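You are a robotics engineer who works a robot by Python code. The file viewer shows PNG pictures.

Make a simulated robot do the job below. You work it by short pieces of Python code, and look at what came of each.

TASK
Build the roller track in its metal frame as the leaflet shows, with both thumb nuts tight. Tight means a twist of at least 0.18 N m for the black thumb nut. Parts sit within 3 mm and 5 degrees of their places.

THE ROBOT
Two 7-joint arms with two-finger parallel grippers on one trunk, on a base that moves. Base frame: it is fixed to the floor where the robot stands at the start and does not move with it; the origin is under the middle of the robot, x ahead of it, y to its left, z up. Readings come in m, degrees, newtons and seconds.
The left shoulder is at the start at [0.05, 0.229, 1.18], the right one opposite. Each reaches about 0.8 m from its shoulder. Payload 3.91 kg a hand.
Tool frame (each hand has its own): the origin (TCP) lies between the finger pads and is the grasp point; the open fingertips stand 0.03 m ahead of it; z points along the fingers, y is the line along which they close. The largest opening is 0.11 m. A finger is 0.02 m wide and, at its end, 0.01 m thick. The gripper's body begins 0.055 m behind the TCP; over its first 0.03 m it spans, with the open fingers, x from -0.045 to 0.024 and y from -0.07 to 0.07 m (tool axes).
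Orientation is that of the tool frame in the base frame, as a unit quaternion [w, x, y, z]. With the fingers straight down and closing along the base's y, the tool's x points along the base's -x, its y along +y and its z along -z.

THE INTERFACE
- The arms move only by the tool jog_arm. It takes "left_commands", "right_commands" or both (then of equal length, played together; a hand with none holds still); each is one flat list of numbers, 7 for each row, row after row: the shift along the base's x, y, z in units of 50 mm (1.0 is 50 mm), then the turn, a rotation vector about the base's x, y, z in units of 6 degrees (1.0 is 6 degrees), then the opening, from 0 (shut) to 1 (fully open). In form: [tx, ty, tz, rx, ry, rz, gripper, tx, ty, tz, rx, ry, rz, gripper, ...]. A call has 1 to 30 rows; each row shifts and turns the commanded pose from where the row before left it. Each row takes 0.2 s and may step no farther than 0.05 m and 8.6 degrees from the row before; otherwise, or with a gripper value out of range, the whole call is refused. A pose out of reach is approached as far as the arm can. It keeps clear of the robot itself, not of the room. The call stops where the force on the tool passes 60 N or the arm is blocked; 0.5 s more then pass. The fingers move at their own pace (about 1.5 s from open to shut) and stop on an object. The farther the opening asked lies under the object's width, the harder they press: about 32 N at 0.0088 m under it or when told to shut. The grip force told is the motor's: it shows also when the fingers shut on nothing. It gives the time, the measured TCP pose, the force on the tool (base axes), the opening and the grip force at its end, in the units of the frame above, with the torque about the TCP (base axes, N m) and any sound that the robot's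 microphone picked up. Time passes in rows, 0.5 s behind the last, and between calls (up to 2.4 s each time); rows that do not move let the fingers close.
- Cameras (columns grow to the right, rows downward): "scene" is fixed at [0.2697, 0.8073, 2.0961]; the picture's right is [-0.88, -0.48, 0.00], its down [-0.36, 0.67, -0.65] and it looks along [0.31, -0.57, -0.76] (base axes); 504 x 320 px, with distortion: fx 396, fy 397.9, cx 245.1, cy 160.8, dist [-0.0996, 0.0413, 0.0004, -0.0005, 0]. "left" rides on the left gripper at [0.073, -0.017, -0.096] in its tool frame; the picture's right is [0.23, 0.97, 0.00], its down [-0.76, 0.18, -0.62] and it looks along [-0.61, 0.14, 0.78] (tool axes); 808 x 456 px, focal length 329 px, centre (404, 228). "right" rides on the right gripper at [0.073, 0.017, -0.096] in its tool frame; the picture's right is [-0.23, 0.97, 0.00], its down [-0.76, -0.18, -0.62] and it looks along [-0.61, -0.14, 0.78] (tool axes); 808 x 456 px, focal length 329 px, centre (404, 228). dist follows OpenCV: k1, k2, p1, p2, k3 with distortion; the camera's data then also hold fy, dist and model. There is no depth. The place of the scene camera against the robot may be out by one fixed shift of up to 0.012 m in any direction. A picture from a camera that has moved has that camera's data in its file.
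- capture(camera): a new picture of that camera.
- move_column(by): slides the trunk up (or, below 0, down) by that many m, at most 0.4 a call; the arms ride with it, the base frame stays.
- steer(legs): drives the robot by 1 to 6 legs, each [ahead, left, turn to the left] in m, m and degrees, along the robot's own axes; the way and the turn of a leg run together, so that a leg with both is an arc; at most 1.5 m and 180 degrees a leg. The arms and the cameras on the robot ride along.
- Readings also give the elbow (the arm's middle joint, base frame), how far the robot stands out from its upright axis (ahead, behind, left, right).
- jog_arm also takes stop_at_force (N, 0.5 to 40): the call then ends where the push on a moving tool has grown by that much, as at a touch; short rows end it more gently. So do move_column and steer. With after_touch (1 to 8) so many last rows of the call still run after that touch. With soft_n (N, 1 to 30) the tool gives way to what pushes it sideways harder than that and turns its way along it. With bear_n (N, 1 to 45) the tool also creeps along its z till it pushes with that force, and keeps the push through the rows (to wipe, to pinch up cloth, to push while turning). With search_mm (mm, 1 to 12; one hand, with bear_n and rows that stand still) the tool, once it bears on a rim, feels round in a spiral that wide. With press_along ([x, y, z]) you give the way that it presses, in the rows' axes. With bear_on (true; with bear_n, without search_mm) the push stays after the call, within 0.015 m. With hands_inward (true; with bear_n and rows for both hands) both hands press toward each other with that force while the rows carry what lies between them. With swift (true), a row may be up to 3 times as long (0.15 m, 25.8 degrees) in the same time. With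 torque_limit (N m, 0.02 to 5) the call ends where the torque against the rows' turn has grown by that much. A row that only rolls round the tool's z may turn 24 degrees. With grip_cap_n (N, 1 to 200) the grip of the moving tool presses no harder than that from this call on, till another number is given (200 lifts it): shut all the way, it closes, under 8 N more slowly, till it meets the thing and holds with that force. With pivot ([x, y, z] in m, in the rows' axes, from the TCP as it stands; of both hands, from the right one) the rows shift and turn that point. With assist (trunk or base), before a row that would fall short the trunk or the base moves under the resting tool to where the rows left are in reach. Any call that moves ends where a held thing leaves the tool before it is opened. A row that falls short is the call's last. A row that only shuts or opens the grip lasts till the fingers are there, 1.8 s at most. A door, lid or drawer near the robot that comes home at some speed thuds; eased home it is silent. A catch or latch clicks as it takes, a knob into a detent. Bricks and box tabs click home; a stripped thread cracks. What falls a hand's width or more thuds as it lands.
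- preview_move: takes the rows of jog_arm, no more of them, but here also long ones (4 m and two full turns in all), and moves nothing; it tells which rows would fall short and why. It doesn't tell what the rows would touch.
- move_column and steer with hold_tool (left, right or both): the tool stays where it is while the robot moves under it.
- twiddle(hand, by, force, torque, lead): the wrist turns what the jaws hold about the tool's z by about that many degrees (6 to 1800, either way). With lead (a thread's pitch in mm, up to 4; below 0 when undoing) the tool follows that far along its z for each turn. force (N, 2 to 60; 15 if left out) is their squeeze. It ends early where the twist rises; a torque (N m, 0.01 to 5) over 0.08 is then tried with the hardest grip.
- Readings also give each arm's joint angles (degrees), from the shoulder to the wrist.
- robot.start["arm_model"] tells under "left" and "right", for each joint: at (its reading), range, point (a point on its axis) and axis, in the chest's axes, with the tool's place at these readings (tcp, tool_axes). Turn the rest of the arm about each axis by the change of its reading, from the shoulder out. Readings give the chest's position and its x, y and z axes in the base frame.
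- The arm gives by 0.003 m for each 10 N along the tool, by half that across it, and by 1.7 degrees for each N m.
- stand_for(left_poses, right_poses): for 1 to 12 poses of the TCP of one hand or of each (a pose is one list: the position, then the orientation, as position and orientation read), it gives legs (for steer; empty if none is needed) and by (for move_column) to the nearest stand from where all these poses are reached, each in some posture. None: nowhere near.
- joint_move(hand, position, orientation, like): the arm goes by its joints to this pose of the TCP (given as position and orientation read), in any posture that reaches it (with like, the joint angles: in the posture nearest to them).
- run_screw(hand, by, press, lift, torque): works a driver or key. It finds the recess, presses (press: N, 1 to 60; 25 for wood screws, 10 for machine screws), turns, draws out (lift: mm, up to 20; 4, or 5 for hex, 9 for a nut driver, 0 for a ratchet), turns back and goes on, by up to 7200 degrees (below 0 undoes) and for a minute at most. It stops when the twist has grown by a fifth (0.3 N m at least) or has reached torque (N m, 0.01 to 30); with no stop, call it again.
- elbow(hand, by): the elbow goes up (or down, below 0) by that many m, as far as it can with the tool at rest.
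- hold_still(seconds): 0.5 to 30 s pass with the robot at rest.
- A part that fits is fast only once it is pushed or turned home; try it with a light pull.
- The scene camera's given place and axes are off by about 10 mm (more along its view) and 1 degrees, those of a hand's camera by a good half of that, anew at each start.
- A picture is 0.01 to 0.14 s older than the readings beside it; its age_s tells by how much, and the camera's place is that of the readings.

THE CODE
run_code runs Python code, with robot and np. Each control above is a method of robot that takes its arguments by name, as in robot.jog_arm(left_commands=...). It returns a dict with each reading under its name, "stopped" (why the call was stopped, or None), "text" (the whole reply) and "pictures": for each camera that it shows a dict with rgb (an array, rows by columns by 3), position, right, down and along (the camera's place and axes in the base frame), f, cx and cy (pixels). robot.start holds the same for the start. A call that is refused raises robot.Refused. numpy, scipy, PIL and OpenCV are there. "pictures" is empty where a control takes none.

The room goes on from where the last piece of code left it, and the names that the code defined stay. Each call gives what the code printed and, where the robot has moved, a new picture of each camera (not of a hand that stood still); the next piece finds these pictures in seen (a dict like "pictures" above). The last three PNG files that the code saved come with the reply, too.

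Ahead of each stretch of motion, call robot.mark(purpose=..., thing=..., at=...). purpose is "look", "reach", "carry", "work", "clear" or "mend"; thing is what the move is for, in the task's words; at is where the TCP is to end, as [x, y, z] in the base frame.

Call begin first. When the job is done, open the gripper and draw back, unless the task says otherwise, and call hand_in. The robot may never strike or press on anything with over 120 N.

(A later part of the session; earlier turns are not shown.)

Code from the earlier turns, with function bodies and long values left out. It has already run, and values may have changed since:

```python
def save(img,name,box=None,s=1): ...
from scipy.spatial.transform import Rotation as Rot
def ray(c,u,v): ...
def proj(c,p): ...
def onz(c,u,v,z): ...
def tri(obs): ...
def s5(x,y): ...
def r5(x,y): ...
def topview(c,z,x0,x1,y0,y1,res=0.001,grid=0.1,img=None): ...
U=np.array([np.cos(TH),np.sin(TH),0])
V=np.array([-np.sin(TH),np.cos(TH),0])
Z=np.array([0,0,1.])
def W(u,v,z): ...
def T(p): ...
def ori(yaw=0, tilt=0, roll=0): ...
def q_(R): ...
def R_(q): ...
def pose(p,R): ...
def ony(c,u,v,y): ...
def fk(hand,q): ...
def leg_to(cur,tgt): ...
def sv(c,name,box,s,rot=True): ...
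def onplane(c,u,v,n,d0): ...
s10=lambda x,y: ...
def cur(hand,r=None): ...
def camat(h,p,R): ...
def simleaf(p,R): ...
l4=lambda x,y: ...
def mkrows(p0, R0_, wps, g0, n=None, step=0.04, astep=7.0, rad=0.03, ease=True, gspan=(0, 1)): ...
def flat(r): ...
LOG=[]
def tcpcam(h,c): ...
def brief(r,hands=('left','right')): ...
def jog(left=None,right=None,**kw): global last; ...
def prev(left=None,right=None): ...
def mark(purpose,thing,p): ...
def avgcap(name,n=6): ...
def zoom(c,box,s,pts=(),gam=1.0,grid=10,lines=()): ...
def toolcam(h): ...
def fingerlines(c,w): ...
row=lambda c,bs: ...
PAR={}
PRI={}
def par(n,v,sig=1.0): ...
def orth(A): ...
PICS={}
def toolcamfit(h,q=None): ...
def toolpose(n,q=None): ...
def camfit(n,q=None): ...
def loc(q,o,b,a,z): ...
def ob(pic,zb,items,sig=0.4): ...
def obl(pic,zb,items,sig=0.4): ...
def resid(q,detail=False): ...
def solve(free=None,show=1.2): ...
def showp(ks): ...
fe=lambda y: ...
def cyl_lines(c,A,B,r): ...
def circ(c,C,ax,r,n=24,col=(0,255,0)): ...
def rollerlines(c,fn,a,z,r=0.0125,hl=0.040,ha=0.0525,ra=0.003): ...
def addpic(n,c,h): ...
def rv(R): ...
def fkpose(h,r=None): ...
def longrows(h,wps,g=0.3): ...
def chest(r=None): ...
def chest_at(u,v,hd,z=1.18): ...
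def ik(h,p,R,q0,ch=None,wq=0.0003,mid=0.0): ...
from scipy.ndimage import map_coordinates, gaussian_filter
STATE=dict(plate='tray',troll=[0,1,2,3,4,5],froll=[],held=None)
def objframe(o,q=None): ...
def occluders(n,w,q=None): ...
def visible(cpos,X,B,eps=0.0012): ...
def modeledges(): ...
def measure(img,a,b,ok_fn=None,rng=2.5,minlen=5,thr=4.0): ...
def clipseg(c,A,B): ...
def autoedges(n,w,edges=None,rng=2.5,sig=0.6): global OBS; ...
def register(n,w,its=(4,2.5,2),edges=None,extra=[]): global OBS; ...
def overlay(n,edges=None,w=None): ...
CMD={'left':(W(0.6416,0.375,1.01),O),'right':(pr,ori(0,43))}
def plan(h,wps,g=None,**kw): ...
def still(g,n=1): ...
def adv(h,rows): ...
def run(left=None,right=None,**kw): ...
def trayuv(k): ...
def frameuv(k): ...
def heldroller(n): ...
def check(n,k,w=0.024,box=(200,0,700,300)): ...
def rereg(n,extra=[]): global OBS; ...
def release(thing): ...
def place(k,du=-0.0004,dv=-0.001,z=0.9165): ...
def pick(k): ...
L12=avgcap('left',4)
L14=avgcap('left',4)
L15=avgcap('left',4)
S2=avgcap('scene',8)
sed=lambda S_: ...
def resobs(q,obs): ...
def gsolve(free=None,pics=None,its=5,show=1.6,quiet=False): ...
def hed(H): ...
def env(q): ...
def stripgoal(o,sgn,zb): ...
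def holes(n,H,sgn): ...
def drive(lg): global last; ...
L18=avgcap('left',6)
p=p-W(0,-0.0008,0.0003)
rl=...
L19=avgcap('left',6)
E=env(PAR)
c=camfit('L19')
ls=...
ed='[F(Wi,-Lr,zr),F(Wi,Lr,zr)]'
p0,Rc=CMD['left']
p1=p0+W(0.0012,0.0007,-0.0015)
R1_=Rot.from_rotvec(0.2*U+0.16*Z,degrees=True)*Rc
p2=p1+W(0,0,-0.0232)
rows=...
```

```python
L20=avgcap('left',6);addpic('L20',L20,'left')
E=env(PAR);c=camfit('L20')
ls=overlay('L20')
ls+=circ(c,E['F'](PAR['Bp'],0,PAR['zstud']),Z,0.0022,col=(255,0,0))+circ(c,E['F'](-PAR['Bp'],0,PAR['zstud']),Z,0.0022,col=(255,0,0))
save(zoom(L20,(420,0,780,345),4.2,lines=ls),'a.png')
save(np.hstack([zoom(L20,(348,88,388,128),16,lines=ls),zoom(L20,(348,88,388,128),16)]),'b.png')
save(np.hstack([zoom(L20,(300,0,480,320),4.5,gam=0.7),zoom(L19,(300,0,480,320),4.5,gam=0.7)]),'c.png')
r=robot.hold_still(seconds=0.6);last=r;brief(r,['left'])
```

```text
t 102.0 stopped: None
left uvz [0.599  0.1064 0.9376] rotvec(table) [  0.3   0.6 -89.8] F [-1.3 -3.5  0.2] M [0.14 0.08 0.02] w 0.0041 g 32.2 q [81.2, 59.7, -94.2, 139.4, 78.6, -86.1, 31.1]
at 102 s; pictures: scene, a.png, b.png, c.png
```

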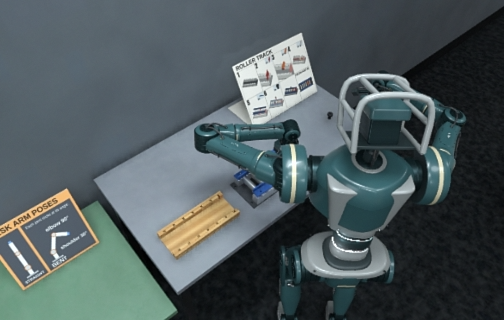

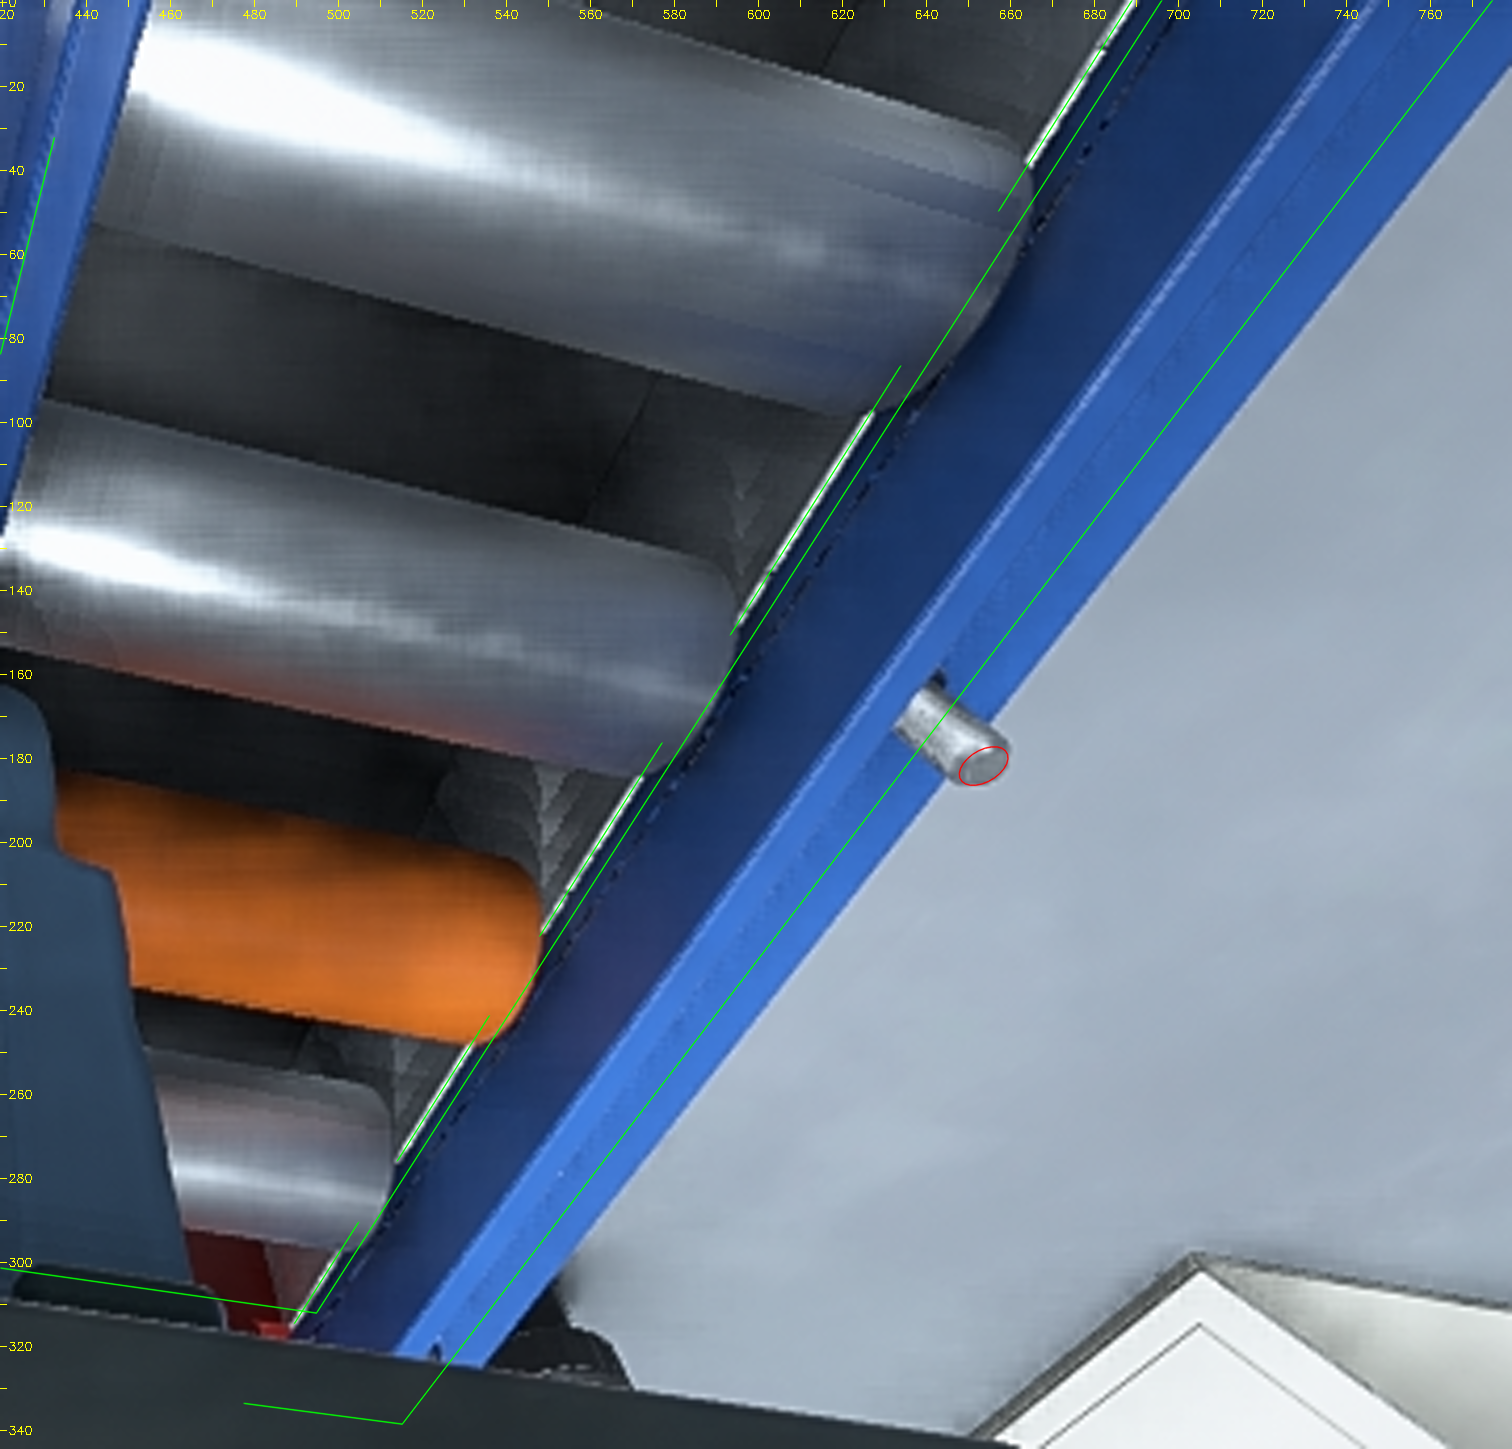

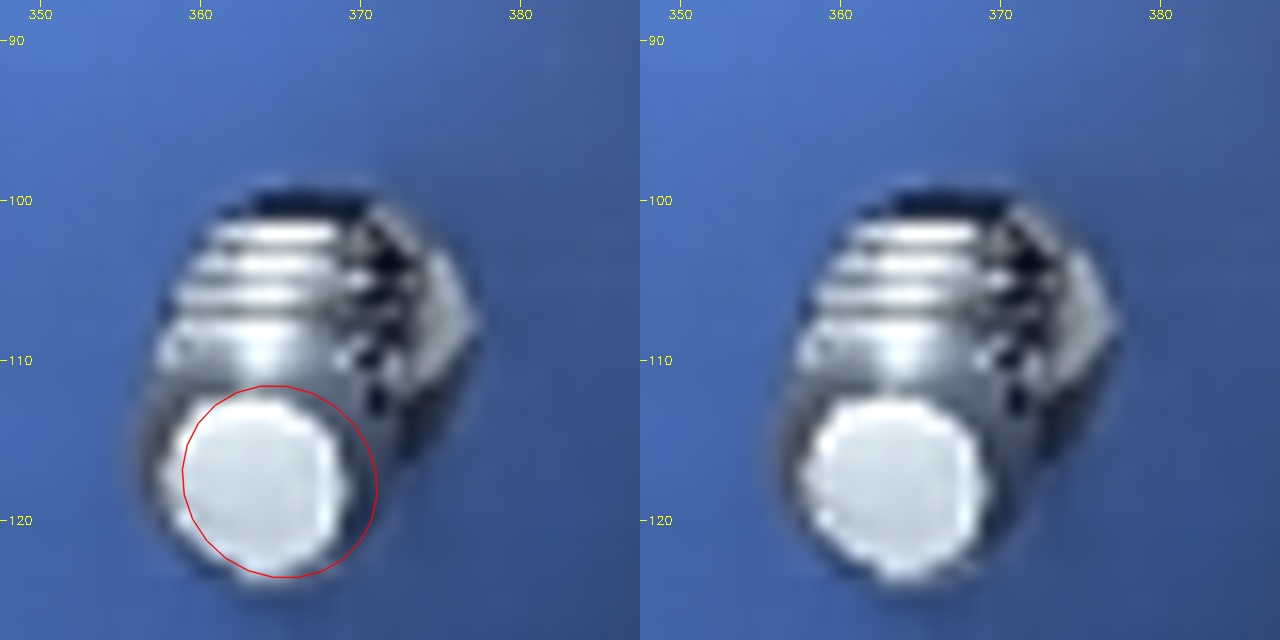

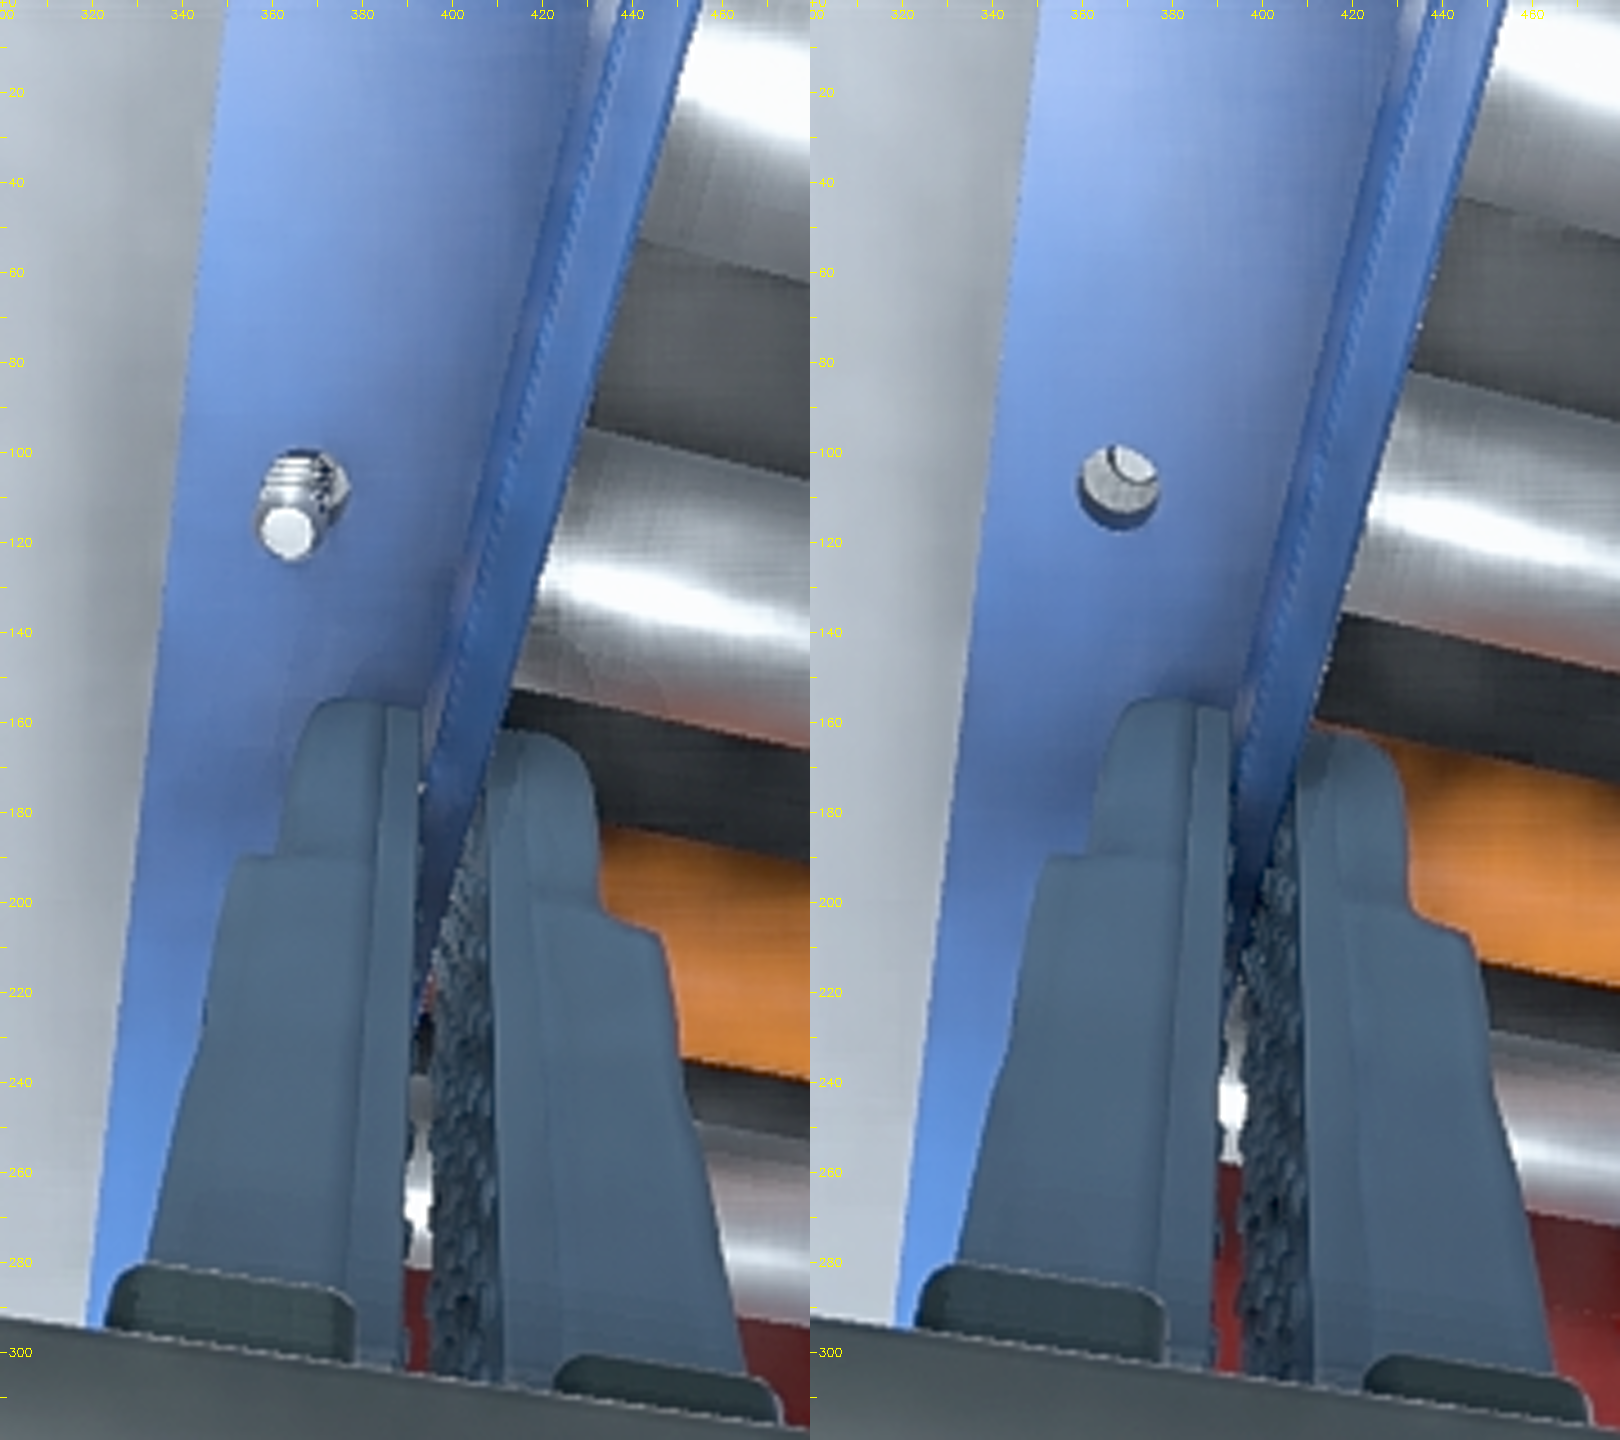

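```python
ob('L20',(348,88,16),[((255,486),'F(-Bp,0,zstud)')],0.3)
ob('L20',(420,0,4.2),[((984,766),'F(Bp,0,zstud)')],0.5)
obl('L20',(420,0,4.2),[((1133,3),ed),((1031,164),ed),((871,414),ed),((740,622),ed),((640,778),ed),((545,930),ed),((399,1160),ed),((295,1322),ed)],0.6)
gsolve(['L20_'+a+k for a in 'tr' for k in 'xyz'],pics=('L20',),show=0.7)
# precise edges of the held strip in both pictures
tc=toolcamfit('left');E=env(PAR)
def toolmeas(c,H,tc):
    img=gaussian_filter(c['rgb'].astype(float),(0.5,0.5,0));out=[]
    for b,z,a0_,a1_ in ((-PAR['be'],PAR['ts'],0.04,-0.11),(PAR['bf'],PAR['hfl'],0.04,-0.005)):
        a,b_=proj(tc,[E[H](b,a0_,z),E[H](b,a1_,z)]);m=measure(img,a,b_,None,3);out.append(np.array(m))
    return out
for nm,cc in (('L18',L18),('L19',L19),('L20',L20)): print(nm,[m.round(2).tolist() for m in toolmeas(cc,'H1',tc)])
hh=holes('L20','H1',-1)
print([ (T(np.array(x['left_position'])),rv(R_(x['left_orientation']))) for x in LOG[-3:]])
print(robot.capture(camera='right')['text'][:200])
```

```text
rms px 0.226
L18 [[[348.61, 17.84], [320.72, 272.34]], [[448.87, 12.56], [415.28, 140.58]]]
L19 [[[348.94, 17.88], [320.41, 272.31]], [[451.09, 13.17], [416.09, 140.8]]]
L20 [[[348.03, 17.78], [320.78, 272.35]], [[451.22, 13.21], [415.96, 140.76]]]
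tool [0.5995 0.1067 0.9363] [  0.43   0.39 -90.  ]
-0.12 [0.61 0.25 4.51]
0 [0.85 0.25 5.71]
0.12 [1.08 0.24 6.9 ]
[(array([1.0061, 0.2179, 0.8881]), array([ -0.27,   0.08, -89.94])), (array([0.597 , 0.1056, 0.9552]), array([ -0.42,   0.18, -89.94])), (array([0.599 , 0.1063, 0.9375]), array([  0.43,   0.47, -90.03]))]
taken
at 102 s; pictures: none, as the robot has not moved
```

```python
p0,Rc=CMD['left'];p1=p0+W(-0.0009,-0.0006,0);R1_=Rot.from_rotvec(-0.2*U-0.2*V+0.1*Z,degrees=True)*Rc;p2=p1+W(0,0,-0.0062)
mark('mend','blue guide strip',p2)
rows=np.vstack([mkrows(p0,Rc,[(p1,R1_)],(0,0),n=1),mkrows(p1,R1_,[(p2,R1_)],(0,0),n=4,ease=False),still(0,2)])
r=run(left=rows,stop_at_force=9)
L21=avgcap('left',6);addpic('L21',L21,'left')
E=env(PAR);c=camfit('L21')
ls=overlay('L21')
ls+=circ(c,E['F'](PAR['Bp'],0,PAR['zstud']),Z,0.0022,col=(255,0,0))+circ(c,E['F'](-PAR['Bp'],0,PAR['zstud']),Z,0.0022,col=(255,0,0))
save(zoom(L21,(420,0,780,345),4.2,lines=ls),'a.png')
save(zoom(L21,(345,93,385,133),16,lines=ls),'b.png')
print([m.round(2).tolist() for m in toolmeas(L21,'H1',tc)])
```

```text
t 103.5 stopped: stopped in row 5 (left hand): the force on the tool changed by as much as was asked; the commanded pose now lies on the row's line, as far along as the tool got
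left uvz [0.5989 0.1064 0.9376] rotvec(table) [  0.6   0.4 -89.9] F [-1.3 -1.1  0.8] M [0.01 0.   0.01] w 0.0041 g 32.1 q [81.1, 59.4, -94.1, 139.6, 78.2, -86.4, 31.6]
["left joints allow a turn about the tool's z of: [200.0, -140.0]", "stopped in row 5 (left hand): the force on the tool changed by as much as was asked; the commanded pose now lies on the row's line, as far along as the tool got"]
CMD on line [0.5996 0.1081 0.9373]
[[[348.21, 17.8], [320.76, 272.34]], [[451.36, 13.24], [415.99, 140.77]]]
at 103 s; pictures: scene, a.png, b.png
```

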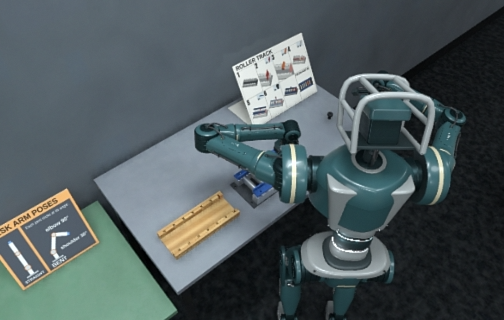

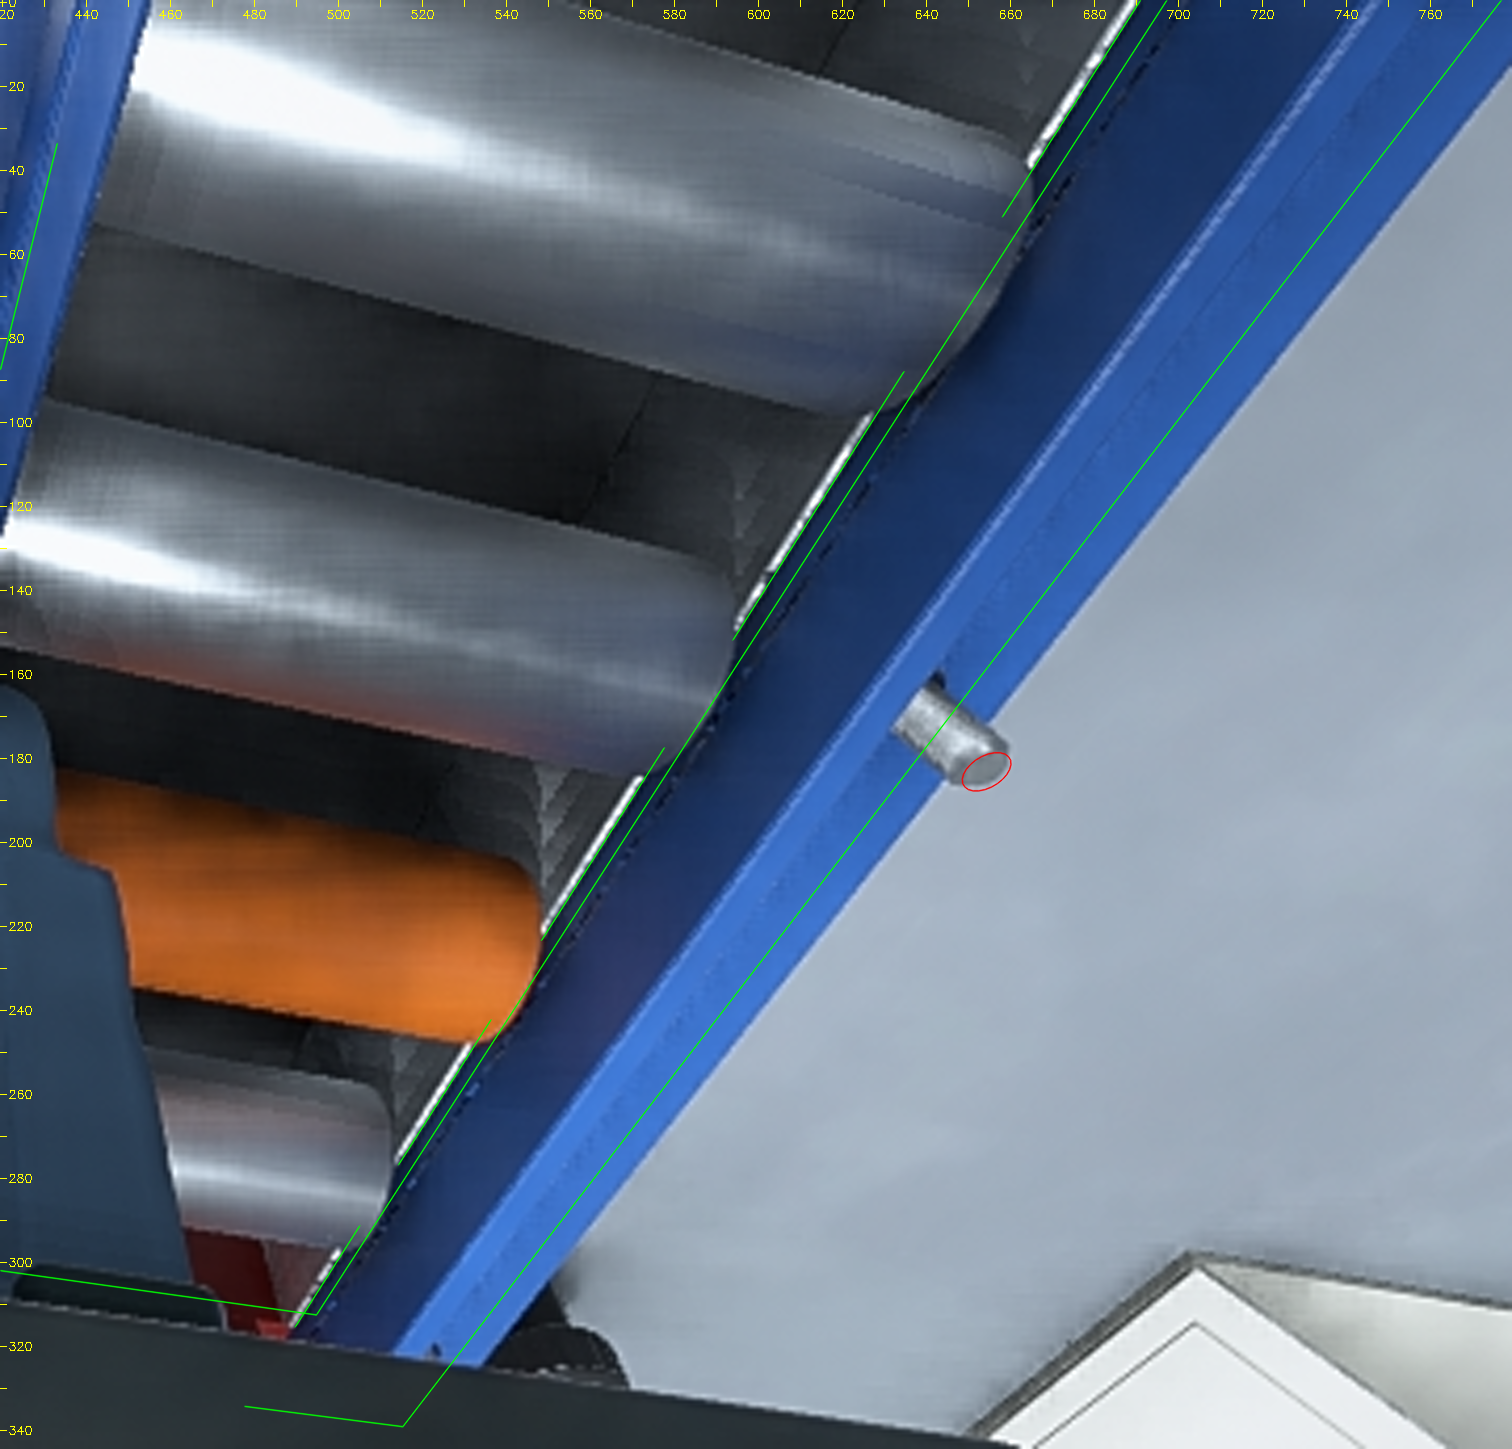

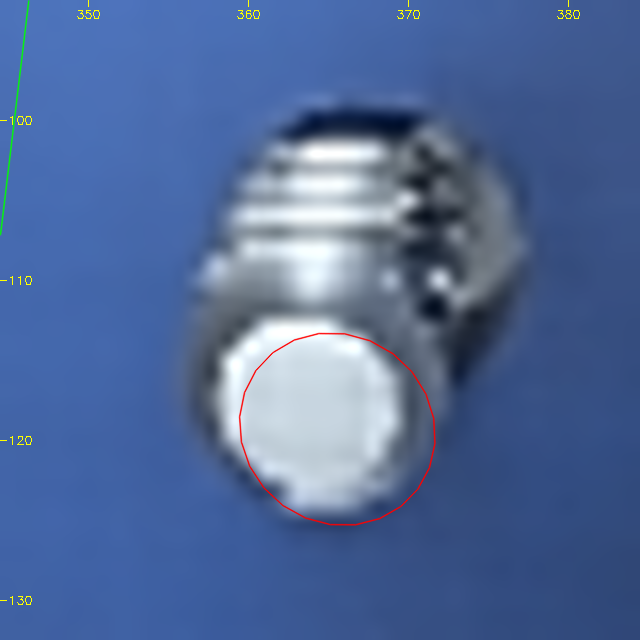

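```python
STATE['held']=[([-0.054,-0.014,0.007],[0.054,0.014,0.035])]
def regq(n,c,w,h='left'):
    if n not in PICS: addpic(n,c,h)
    eds=[e for e in modeledges() if 'Lp' not in e]
    for rng in (4,2.5):
        autoedges(n,w,eds,rng);gsolve([n+'_'+a+k for a in 'tr' for k in 'xyz'],pics=(n,),quiet=True)
    p,M=toolpose(n);print(n,T(p),rv(Rot.from_matrix(M)))
E=env(PAR);ims=[]
for n,cc in (('L12',L12),('L14',L14),('L15',L15)):
    regq(n,cc,0.024);c=camfit(n);ls=[]
    for k in range(6):
        C=E['F'](-0.04,PAR['a0']+k*PAR['pn'],0.8906)
        if (C-c['position'])@c['along']>0.04: ls+=circ(c,C,U,0.0125,n=48)
    ls+=overlay(n,['[F(-Wi,-Lr,zr),F(-Wi,Lr,zr)]'])
    ims.append(zoom(cc,(90,0,480,115),4,lines=ls))
save(np.vstack(ims),'a.png')
save(zoom(S2,(225,140,320,215),14,grid=0),'b.png')
S3=avgcap('scene',8);save(zoom(S3,(215,140,310,215),14,grid=0),'c.png')
```

```text
L12 [0.6419 0.1284 0.9162] [0.03 0.2  0.14]
L14 [0.6417 0.2113 0.9159] [0.01 0.06 0.11]
L15 [0.6414 0.2533 0.9161] [0.04 0.17 0.14]
at 103 s; pictures: a.png, b.png, c.png
```

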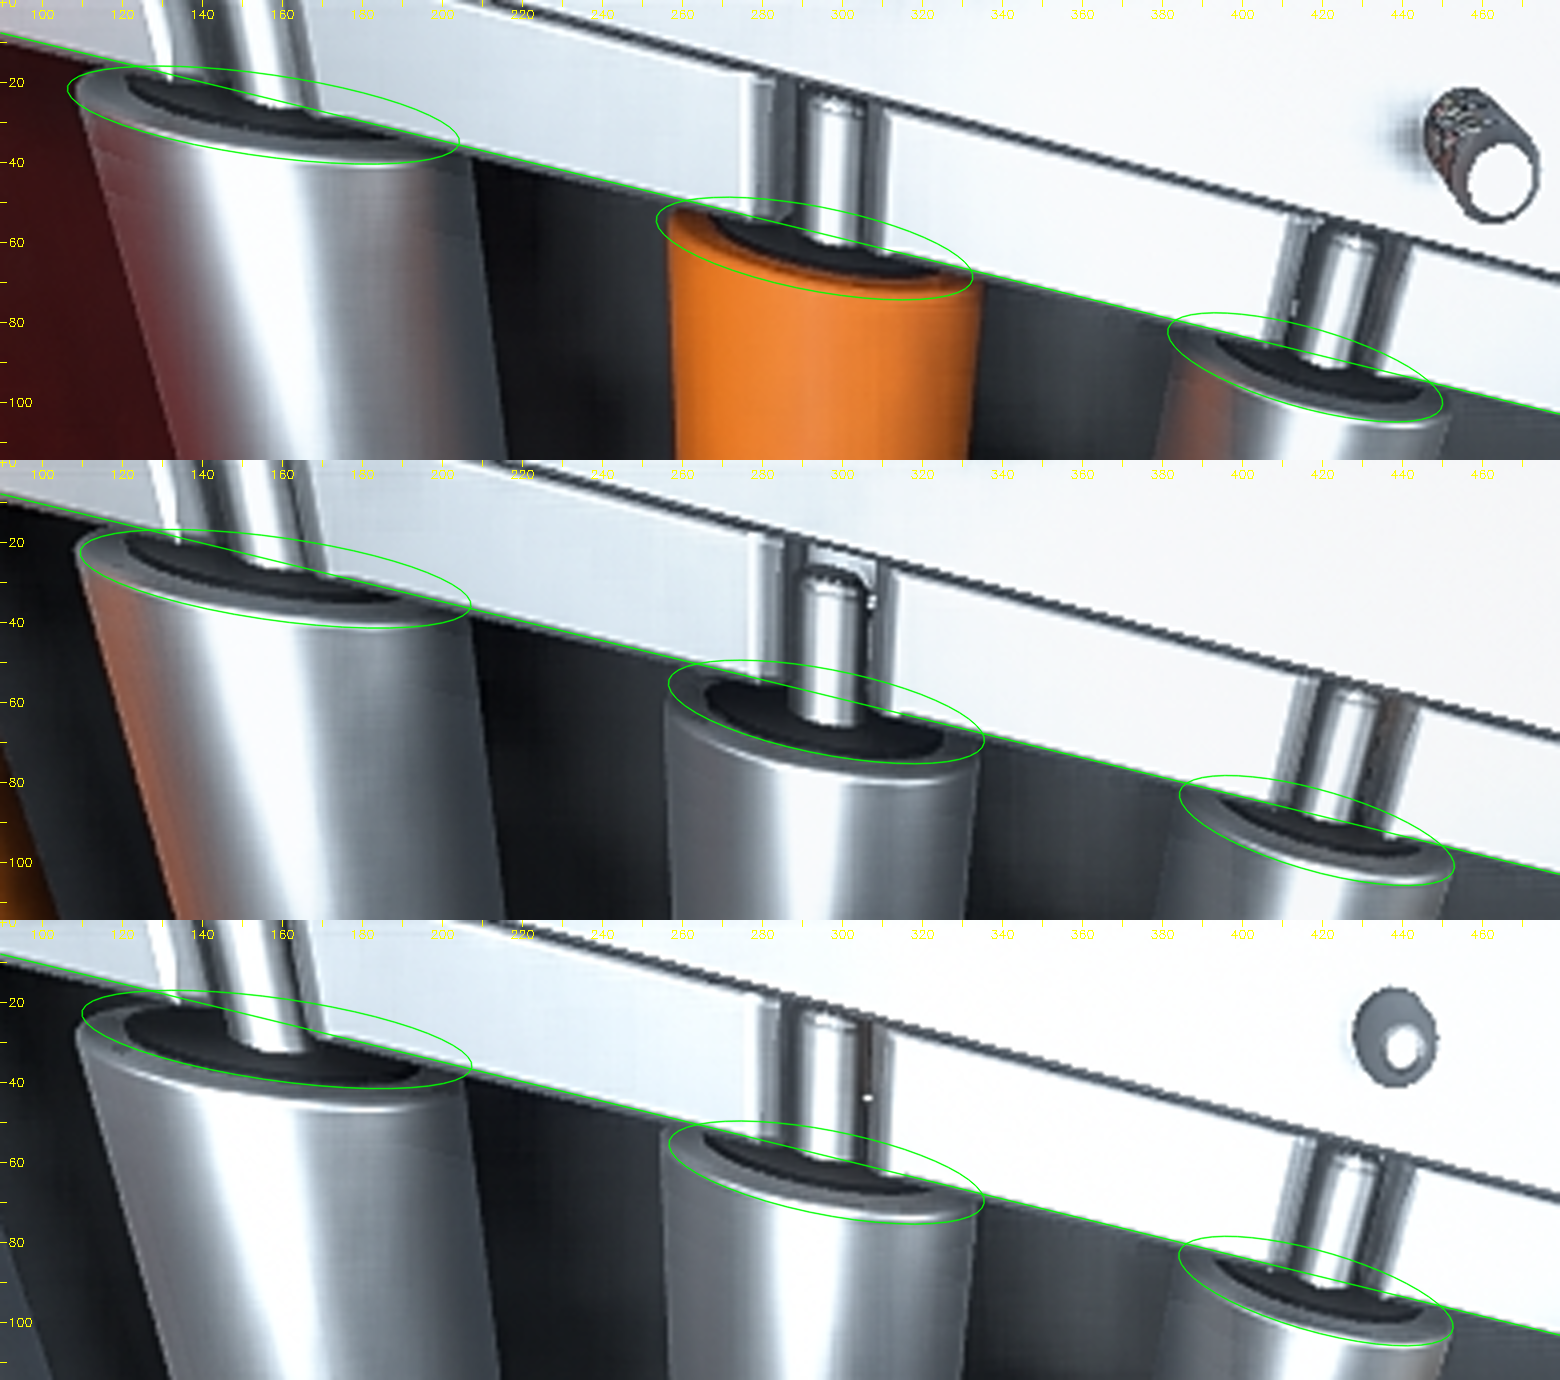

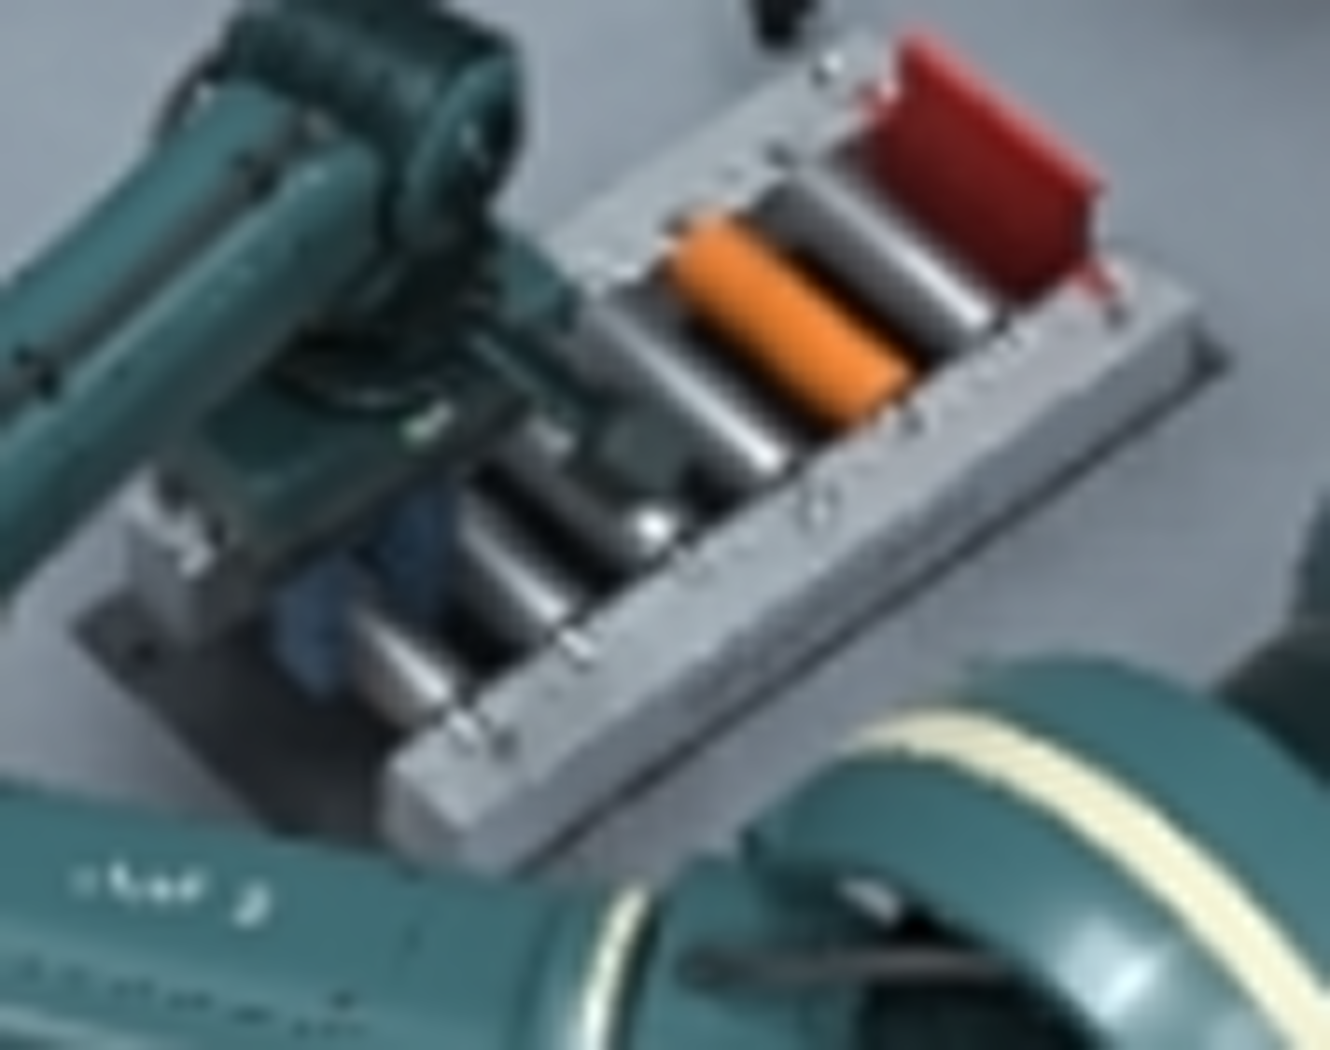

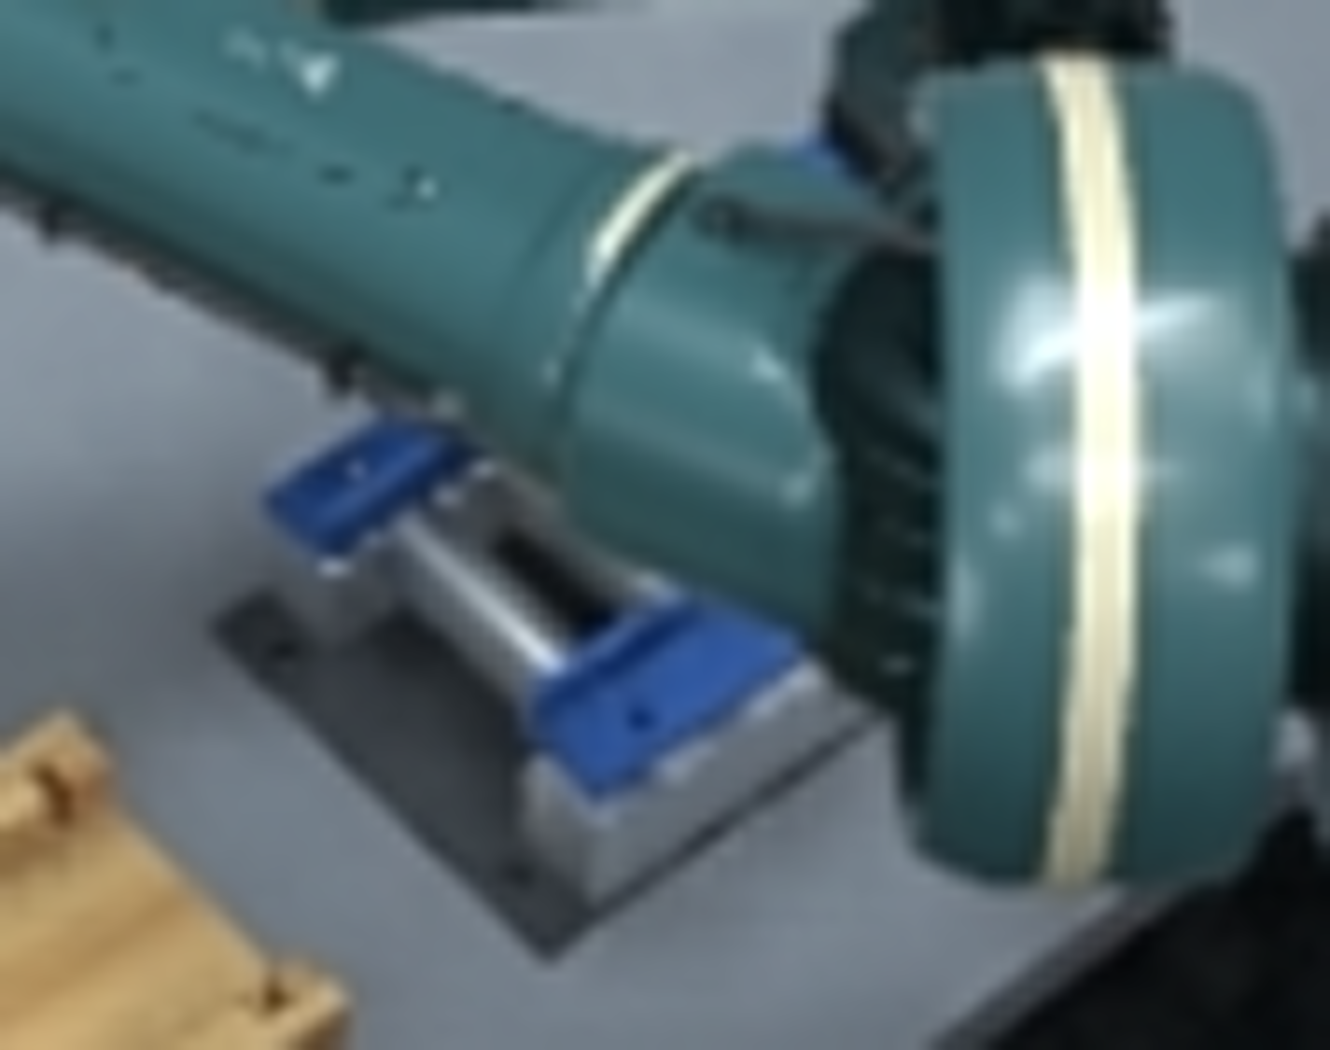

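```python
p0,Rc=CMD['left'];p1=p0+W(-0.001,-0.0003,0.002);R1_=Rot.from_rotvec(-0.45*U-0.3*V+0.08*Z,degrees=True)*Rc
mark('mend','blue guide strip',p1)
r=run(left=np.vstack([mkrows(p0,Rc,[(p1,R1_)],(0,0),n=1),still(0,2)]))
L22=avgcap('left',6);addpic('L22',L22,'left')
E=env(PAR);c=camfit('L22')
ls=overlay('L22')
ls+=circ(c,E['F'](PAR['Bp'],0,PAR['zstud']),Z,0.0022,col=(255,0,0))+circ(c,E['F'](-PAR['Bp'],0,PAR['zstud']),Z,0.0022,col=(255,0,0))
save(zoom(L22,(420,0,780,345),4.2,lines=ls),'a.png')
save(zoom(L22,(348,88,388,128),16,lines=ls),'b.png')
print([m.round(2).tolist() for m in toolmeas(L22,'H1',tc)])
```

```text
t 104.1 stopped: None
left uvz [0.5972 0.1078 0.9399] rotvec(table) [  0.2  -0.9 -89.9] F [ 0.1  0.7 -1.7] M [0.01 0.01 0.04] w 0.0041 g 31.2 q [81.1, 59.9, -93.9, 140.6, 77.3, -86.0, 32.2]
["left joints allow a turn about the tool's z of: [200.0, -140.0]"]
left read-cmd mm [-1.3 -0.   0.6]
[[[348.22, 17.8], [320.81, 272.35]], [[439.5, 56.95], [416.14, 140.81]]]
at 104 s; pictures: scene, a.png, b.png
```

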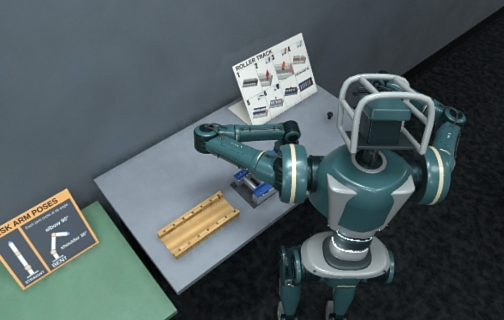

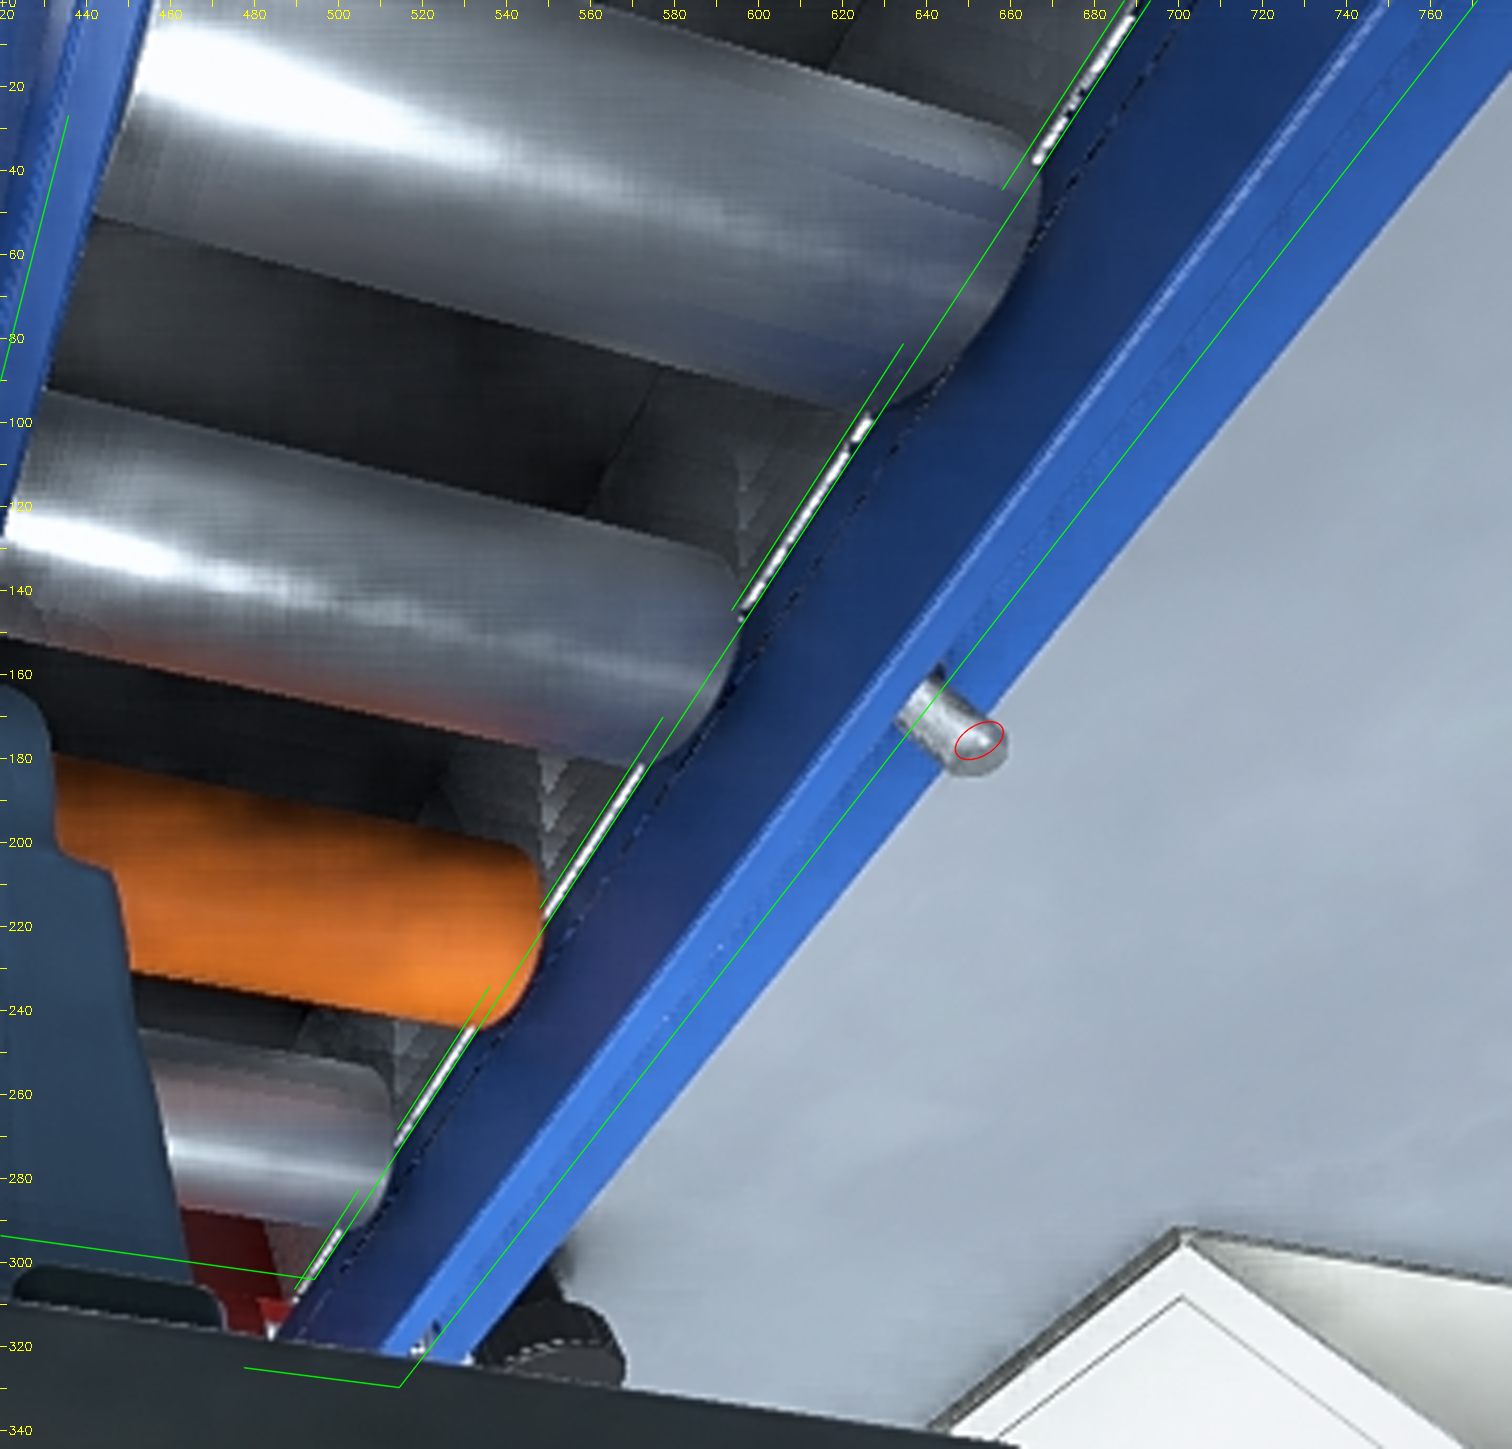

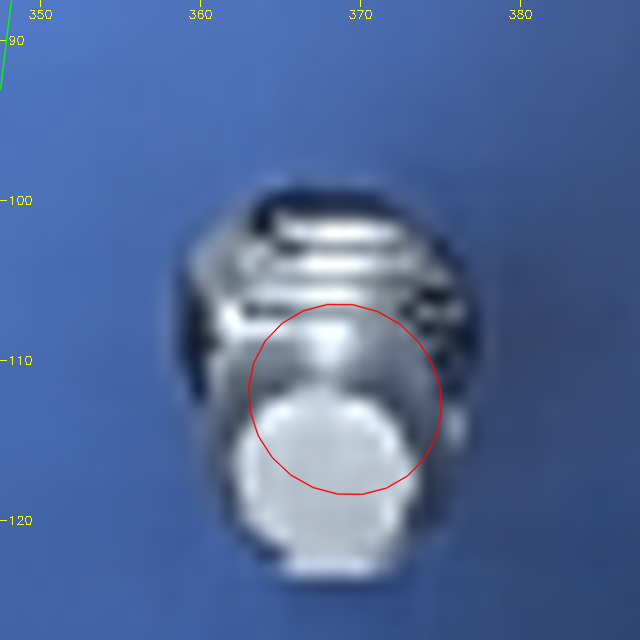

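```python
ob('L22',(348,88,16),[((326,482),'F(-Bp,0,zstud)')],0.3)
ob('L22',(420,0,4.2),[((983,757),'F(Bp,0,zstud)')],0.5)
obl('L22',(420,0,4.2),[((1131,17),ed),((1038,160),ed),((867,420),ed),((747,606),ed),((641,768),ed),((547,913),ed),((399,1142),ed),((297,1298),ed)],0.6)
for k in 'xyz': PRI['L22_t'+k]=(0,0.001)
gsolve(['L22_'+a+k for a in 'tr' for k in 'xyz'],pics=('L22',),show=0.7)
hh=holes('L22','H1',-1)
print('cam',T(PICS['L22']['p']),rv(Rot.from_matrix(PICS['L22']['M'])),'fk',T(fkpose('left')[0]),rv(fkpose('left')[1]),'cmd',T(CMD['left'][0]),rv(CMD['left'][1]))
print(last['text'])
E=env(PAR);ls=circ(tc,E['H1'](0,0,PAR['ts']),Z,0.0036,n=36)
pt,M=toolpose('L22');c=camfit('L22');zs=(pt+M@E['H1'](0,0,PAR['ts']))[2]
ls+=circ(c,E['F'](-PAR['Bp'],0,zs),Z,0.003,n=36,col=(255,0,0))+circ(c,E['F'](-PAR['Bp'],0,PAR['zstud']),Z,0.0022,n=36,col=(255,0,0))
save(zoom(L22,(348,88,388,128),16,lines=ls),'b.png')
```

```text
rms px 0.212
tool [0.5978 0.1071 0.9382] [  0.01  -0.94 -89.95]
-0.12 [-0.64 -0.04  8.02]
0 [-0.52 -0.04  6.88]
0.12 [-0.4  -0.05  5.74]
cam [0.5978 0.106  0.9401] [  0.04  -0.9  -89.89] fk [0.5973 0.1078 0.9397] [  0.07  -0.97 -89.82] cmd [0.5986 0.1078 0.9393] [ -0.01  -0.49 -89.89]
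time_s: 104.1
left_position: [0.5962, -0.1134, 0.9399]
left_orientation: [0.007, 0.823, 0.567, 0.0]
left_ft_force: [0.3, 0.6, -1.7]
left_mean force: [0.66, -0.53, -1.59]
left_wrist_torque: [0.01, 0.01, 0.04]
left_gripper_width: 0.0041
left_grip_force: 31.2
left_joint angles: [81.1, 59.9, -93.9, 140.6, 77.3, -86.0, 32.2]
left_elbow: [0.8241, 0.0845, 1.1545]
right_position: [0.3882, -0.4903, 0.9911]
right_orientation: [0.0, 0.97, 0.245, 0.001]
right_ft_force: [0.4, 0.0, -0.9]
right_mean force: [0.15, -0.19, 0.39]
right_wrist_torque: [0.0, 0.02, 0.0]
right_gripper_width: 0.0407
right_grip_force: 0.1
right_joint angles: [84.2, 34.4, -81.6, 86.1, -95.2, 94.7, -39.1]
right_elbow: [0.0949, -0.4145, 1.1557]
left joints allow a turn about the tool's z of: [200.0, -140.0]
trunk travel left (down, up): [-0.402, 0.101]
robot x, y, heading: [0.2903, 0.0492, -61.6]
stands out: [0.576, 0.295, 0.546, 0.454]
chest position: [0.2883, 0.0481, 1.1821]
chest axes: [[0.474, -0.8805, -0.0001], [0.8805, 0.474, 0.0], [0.0001, -0.0001, 1.0]]
at 104 s; pictures: b.png
```

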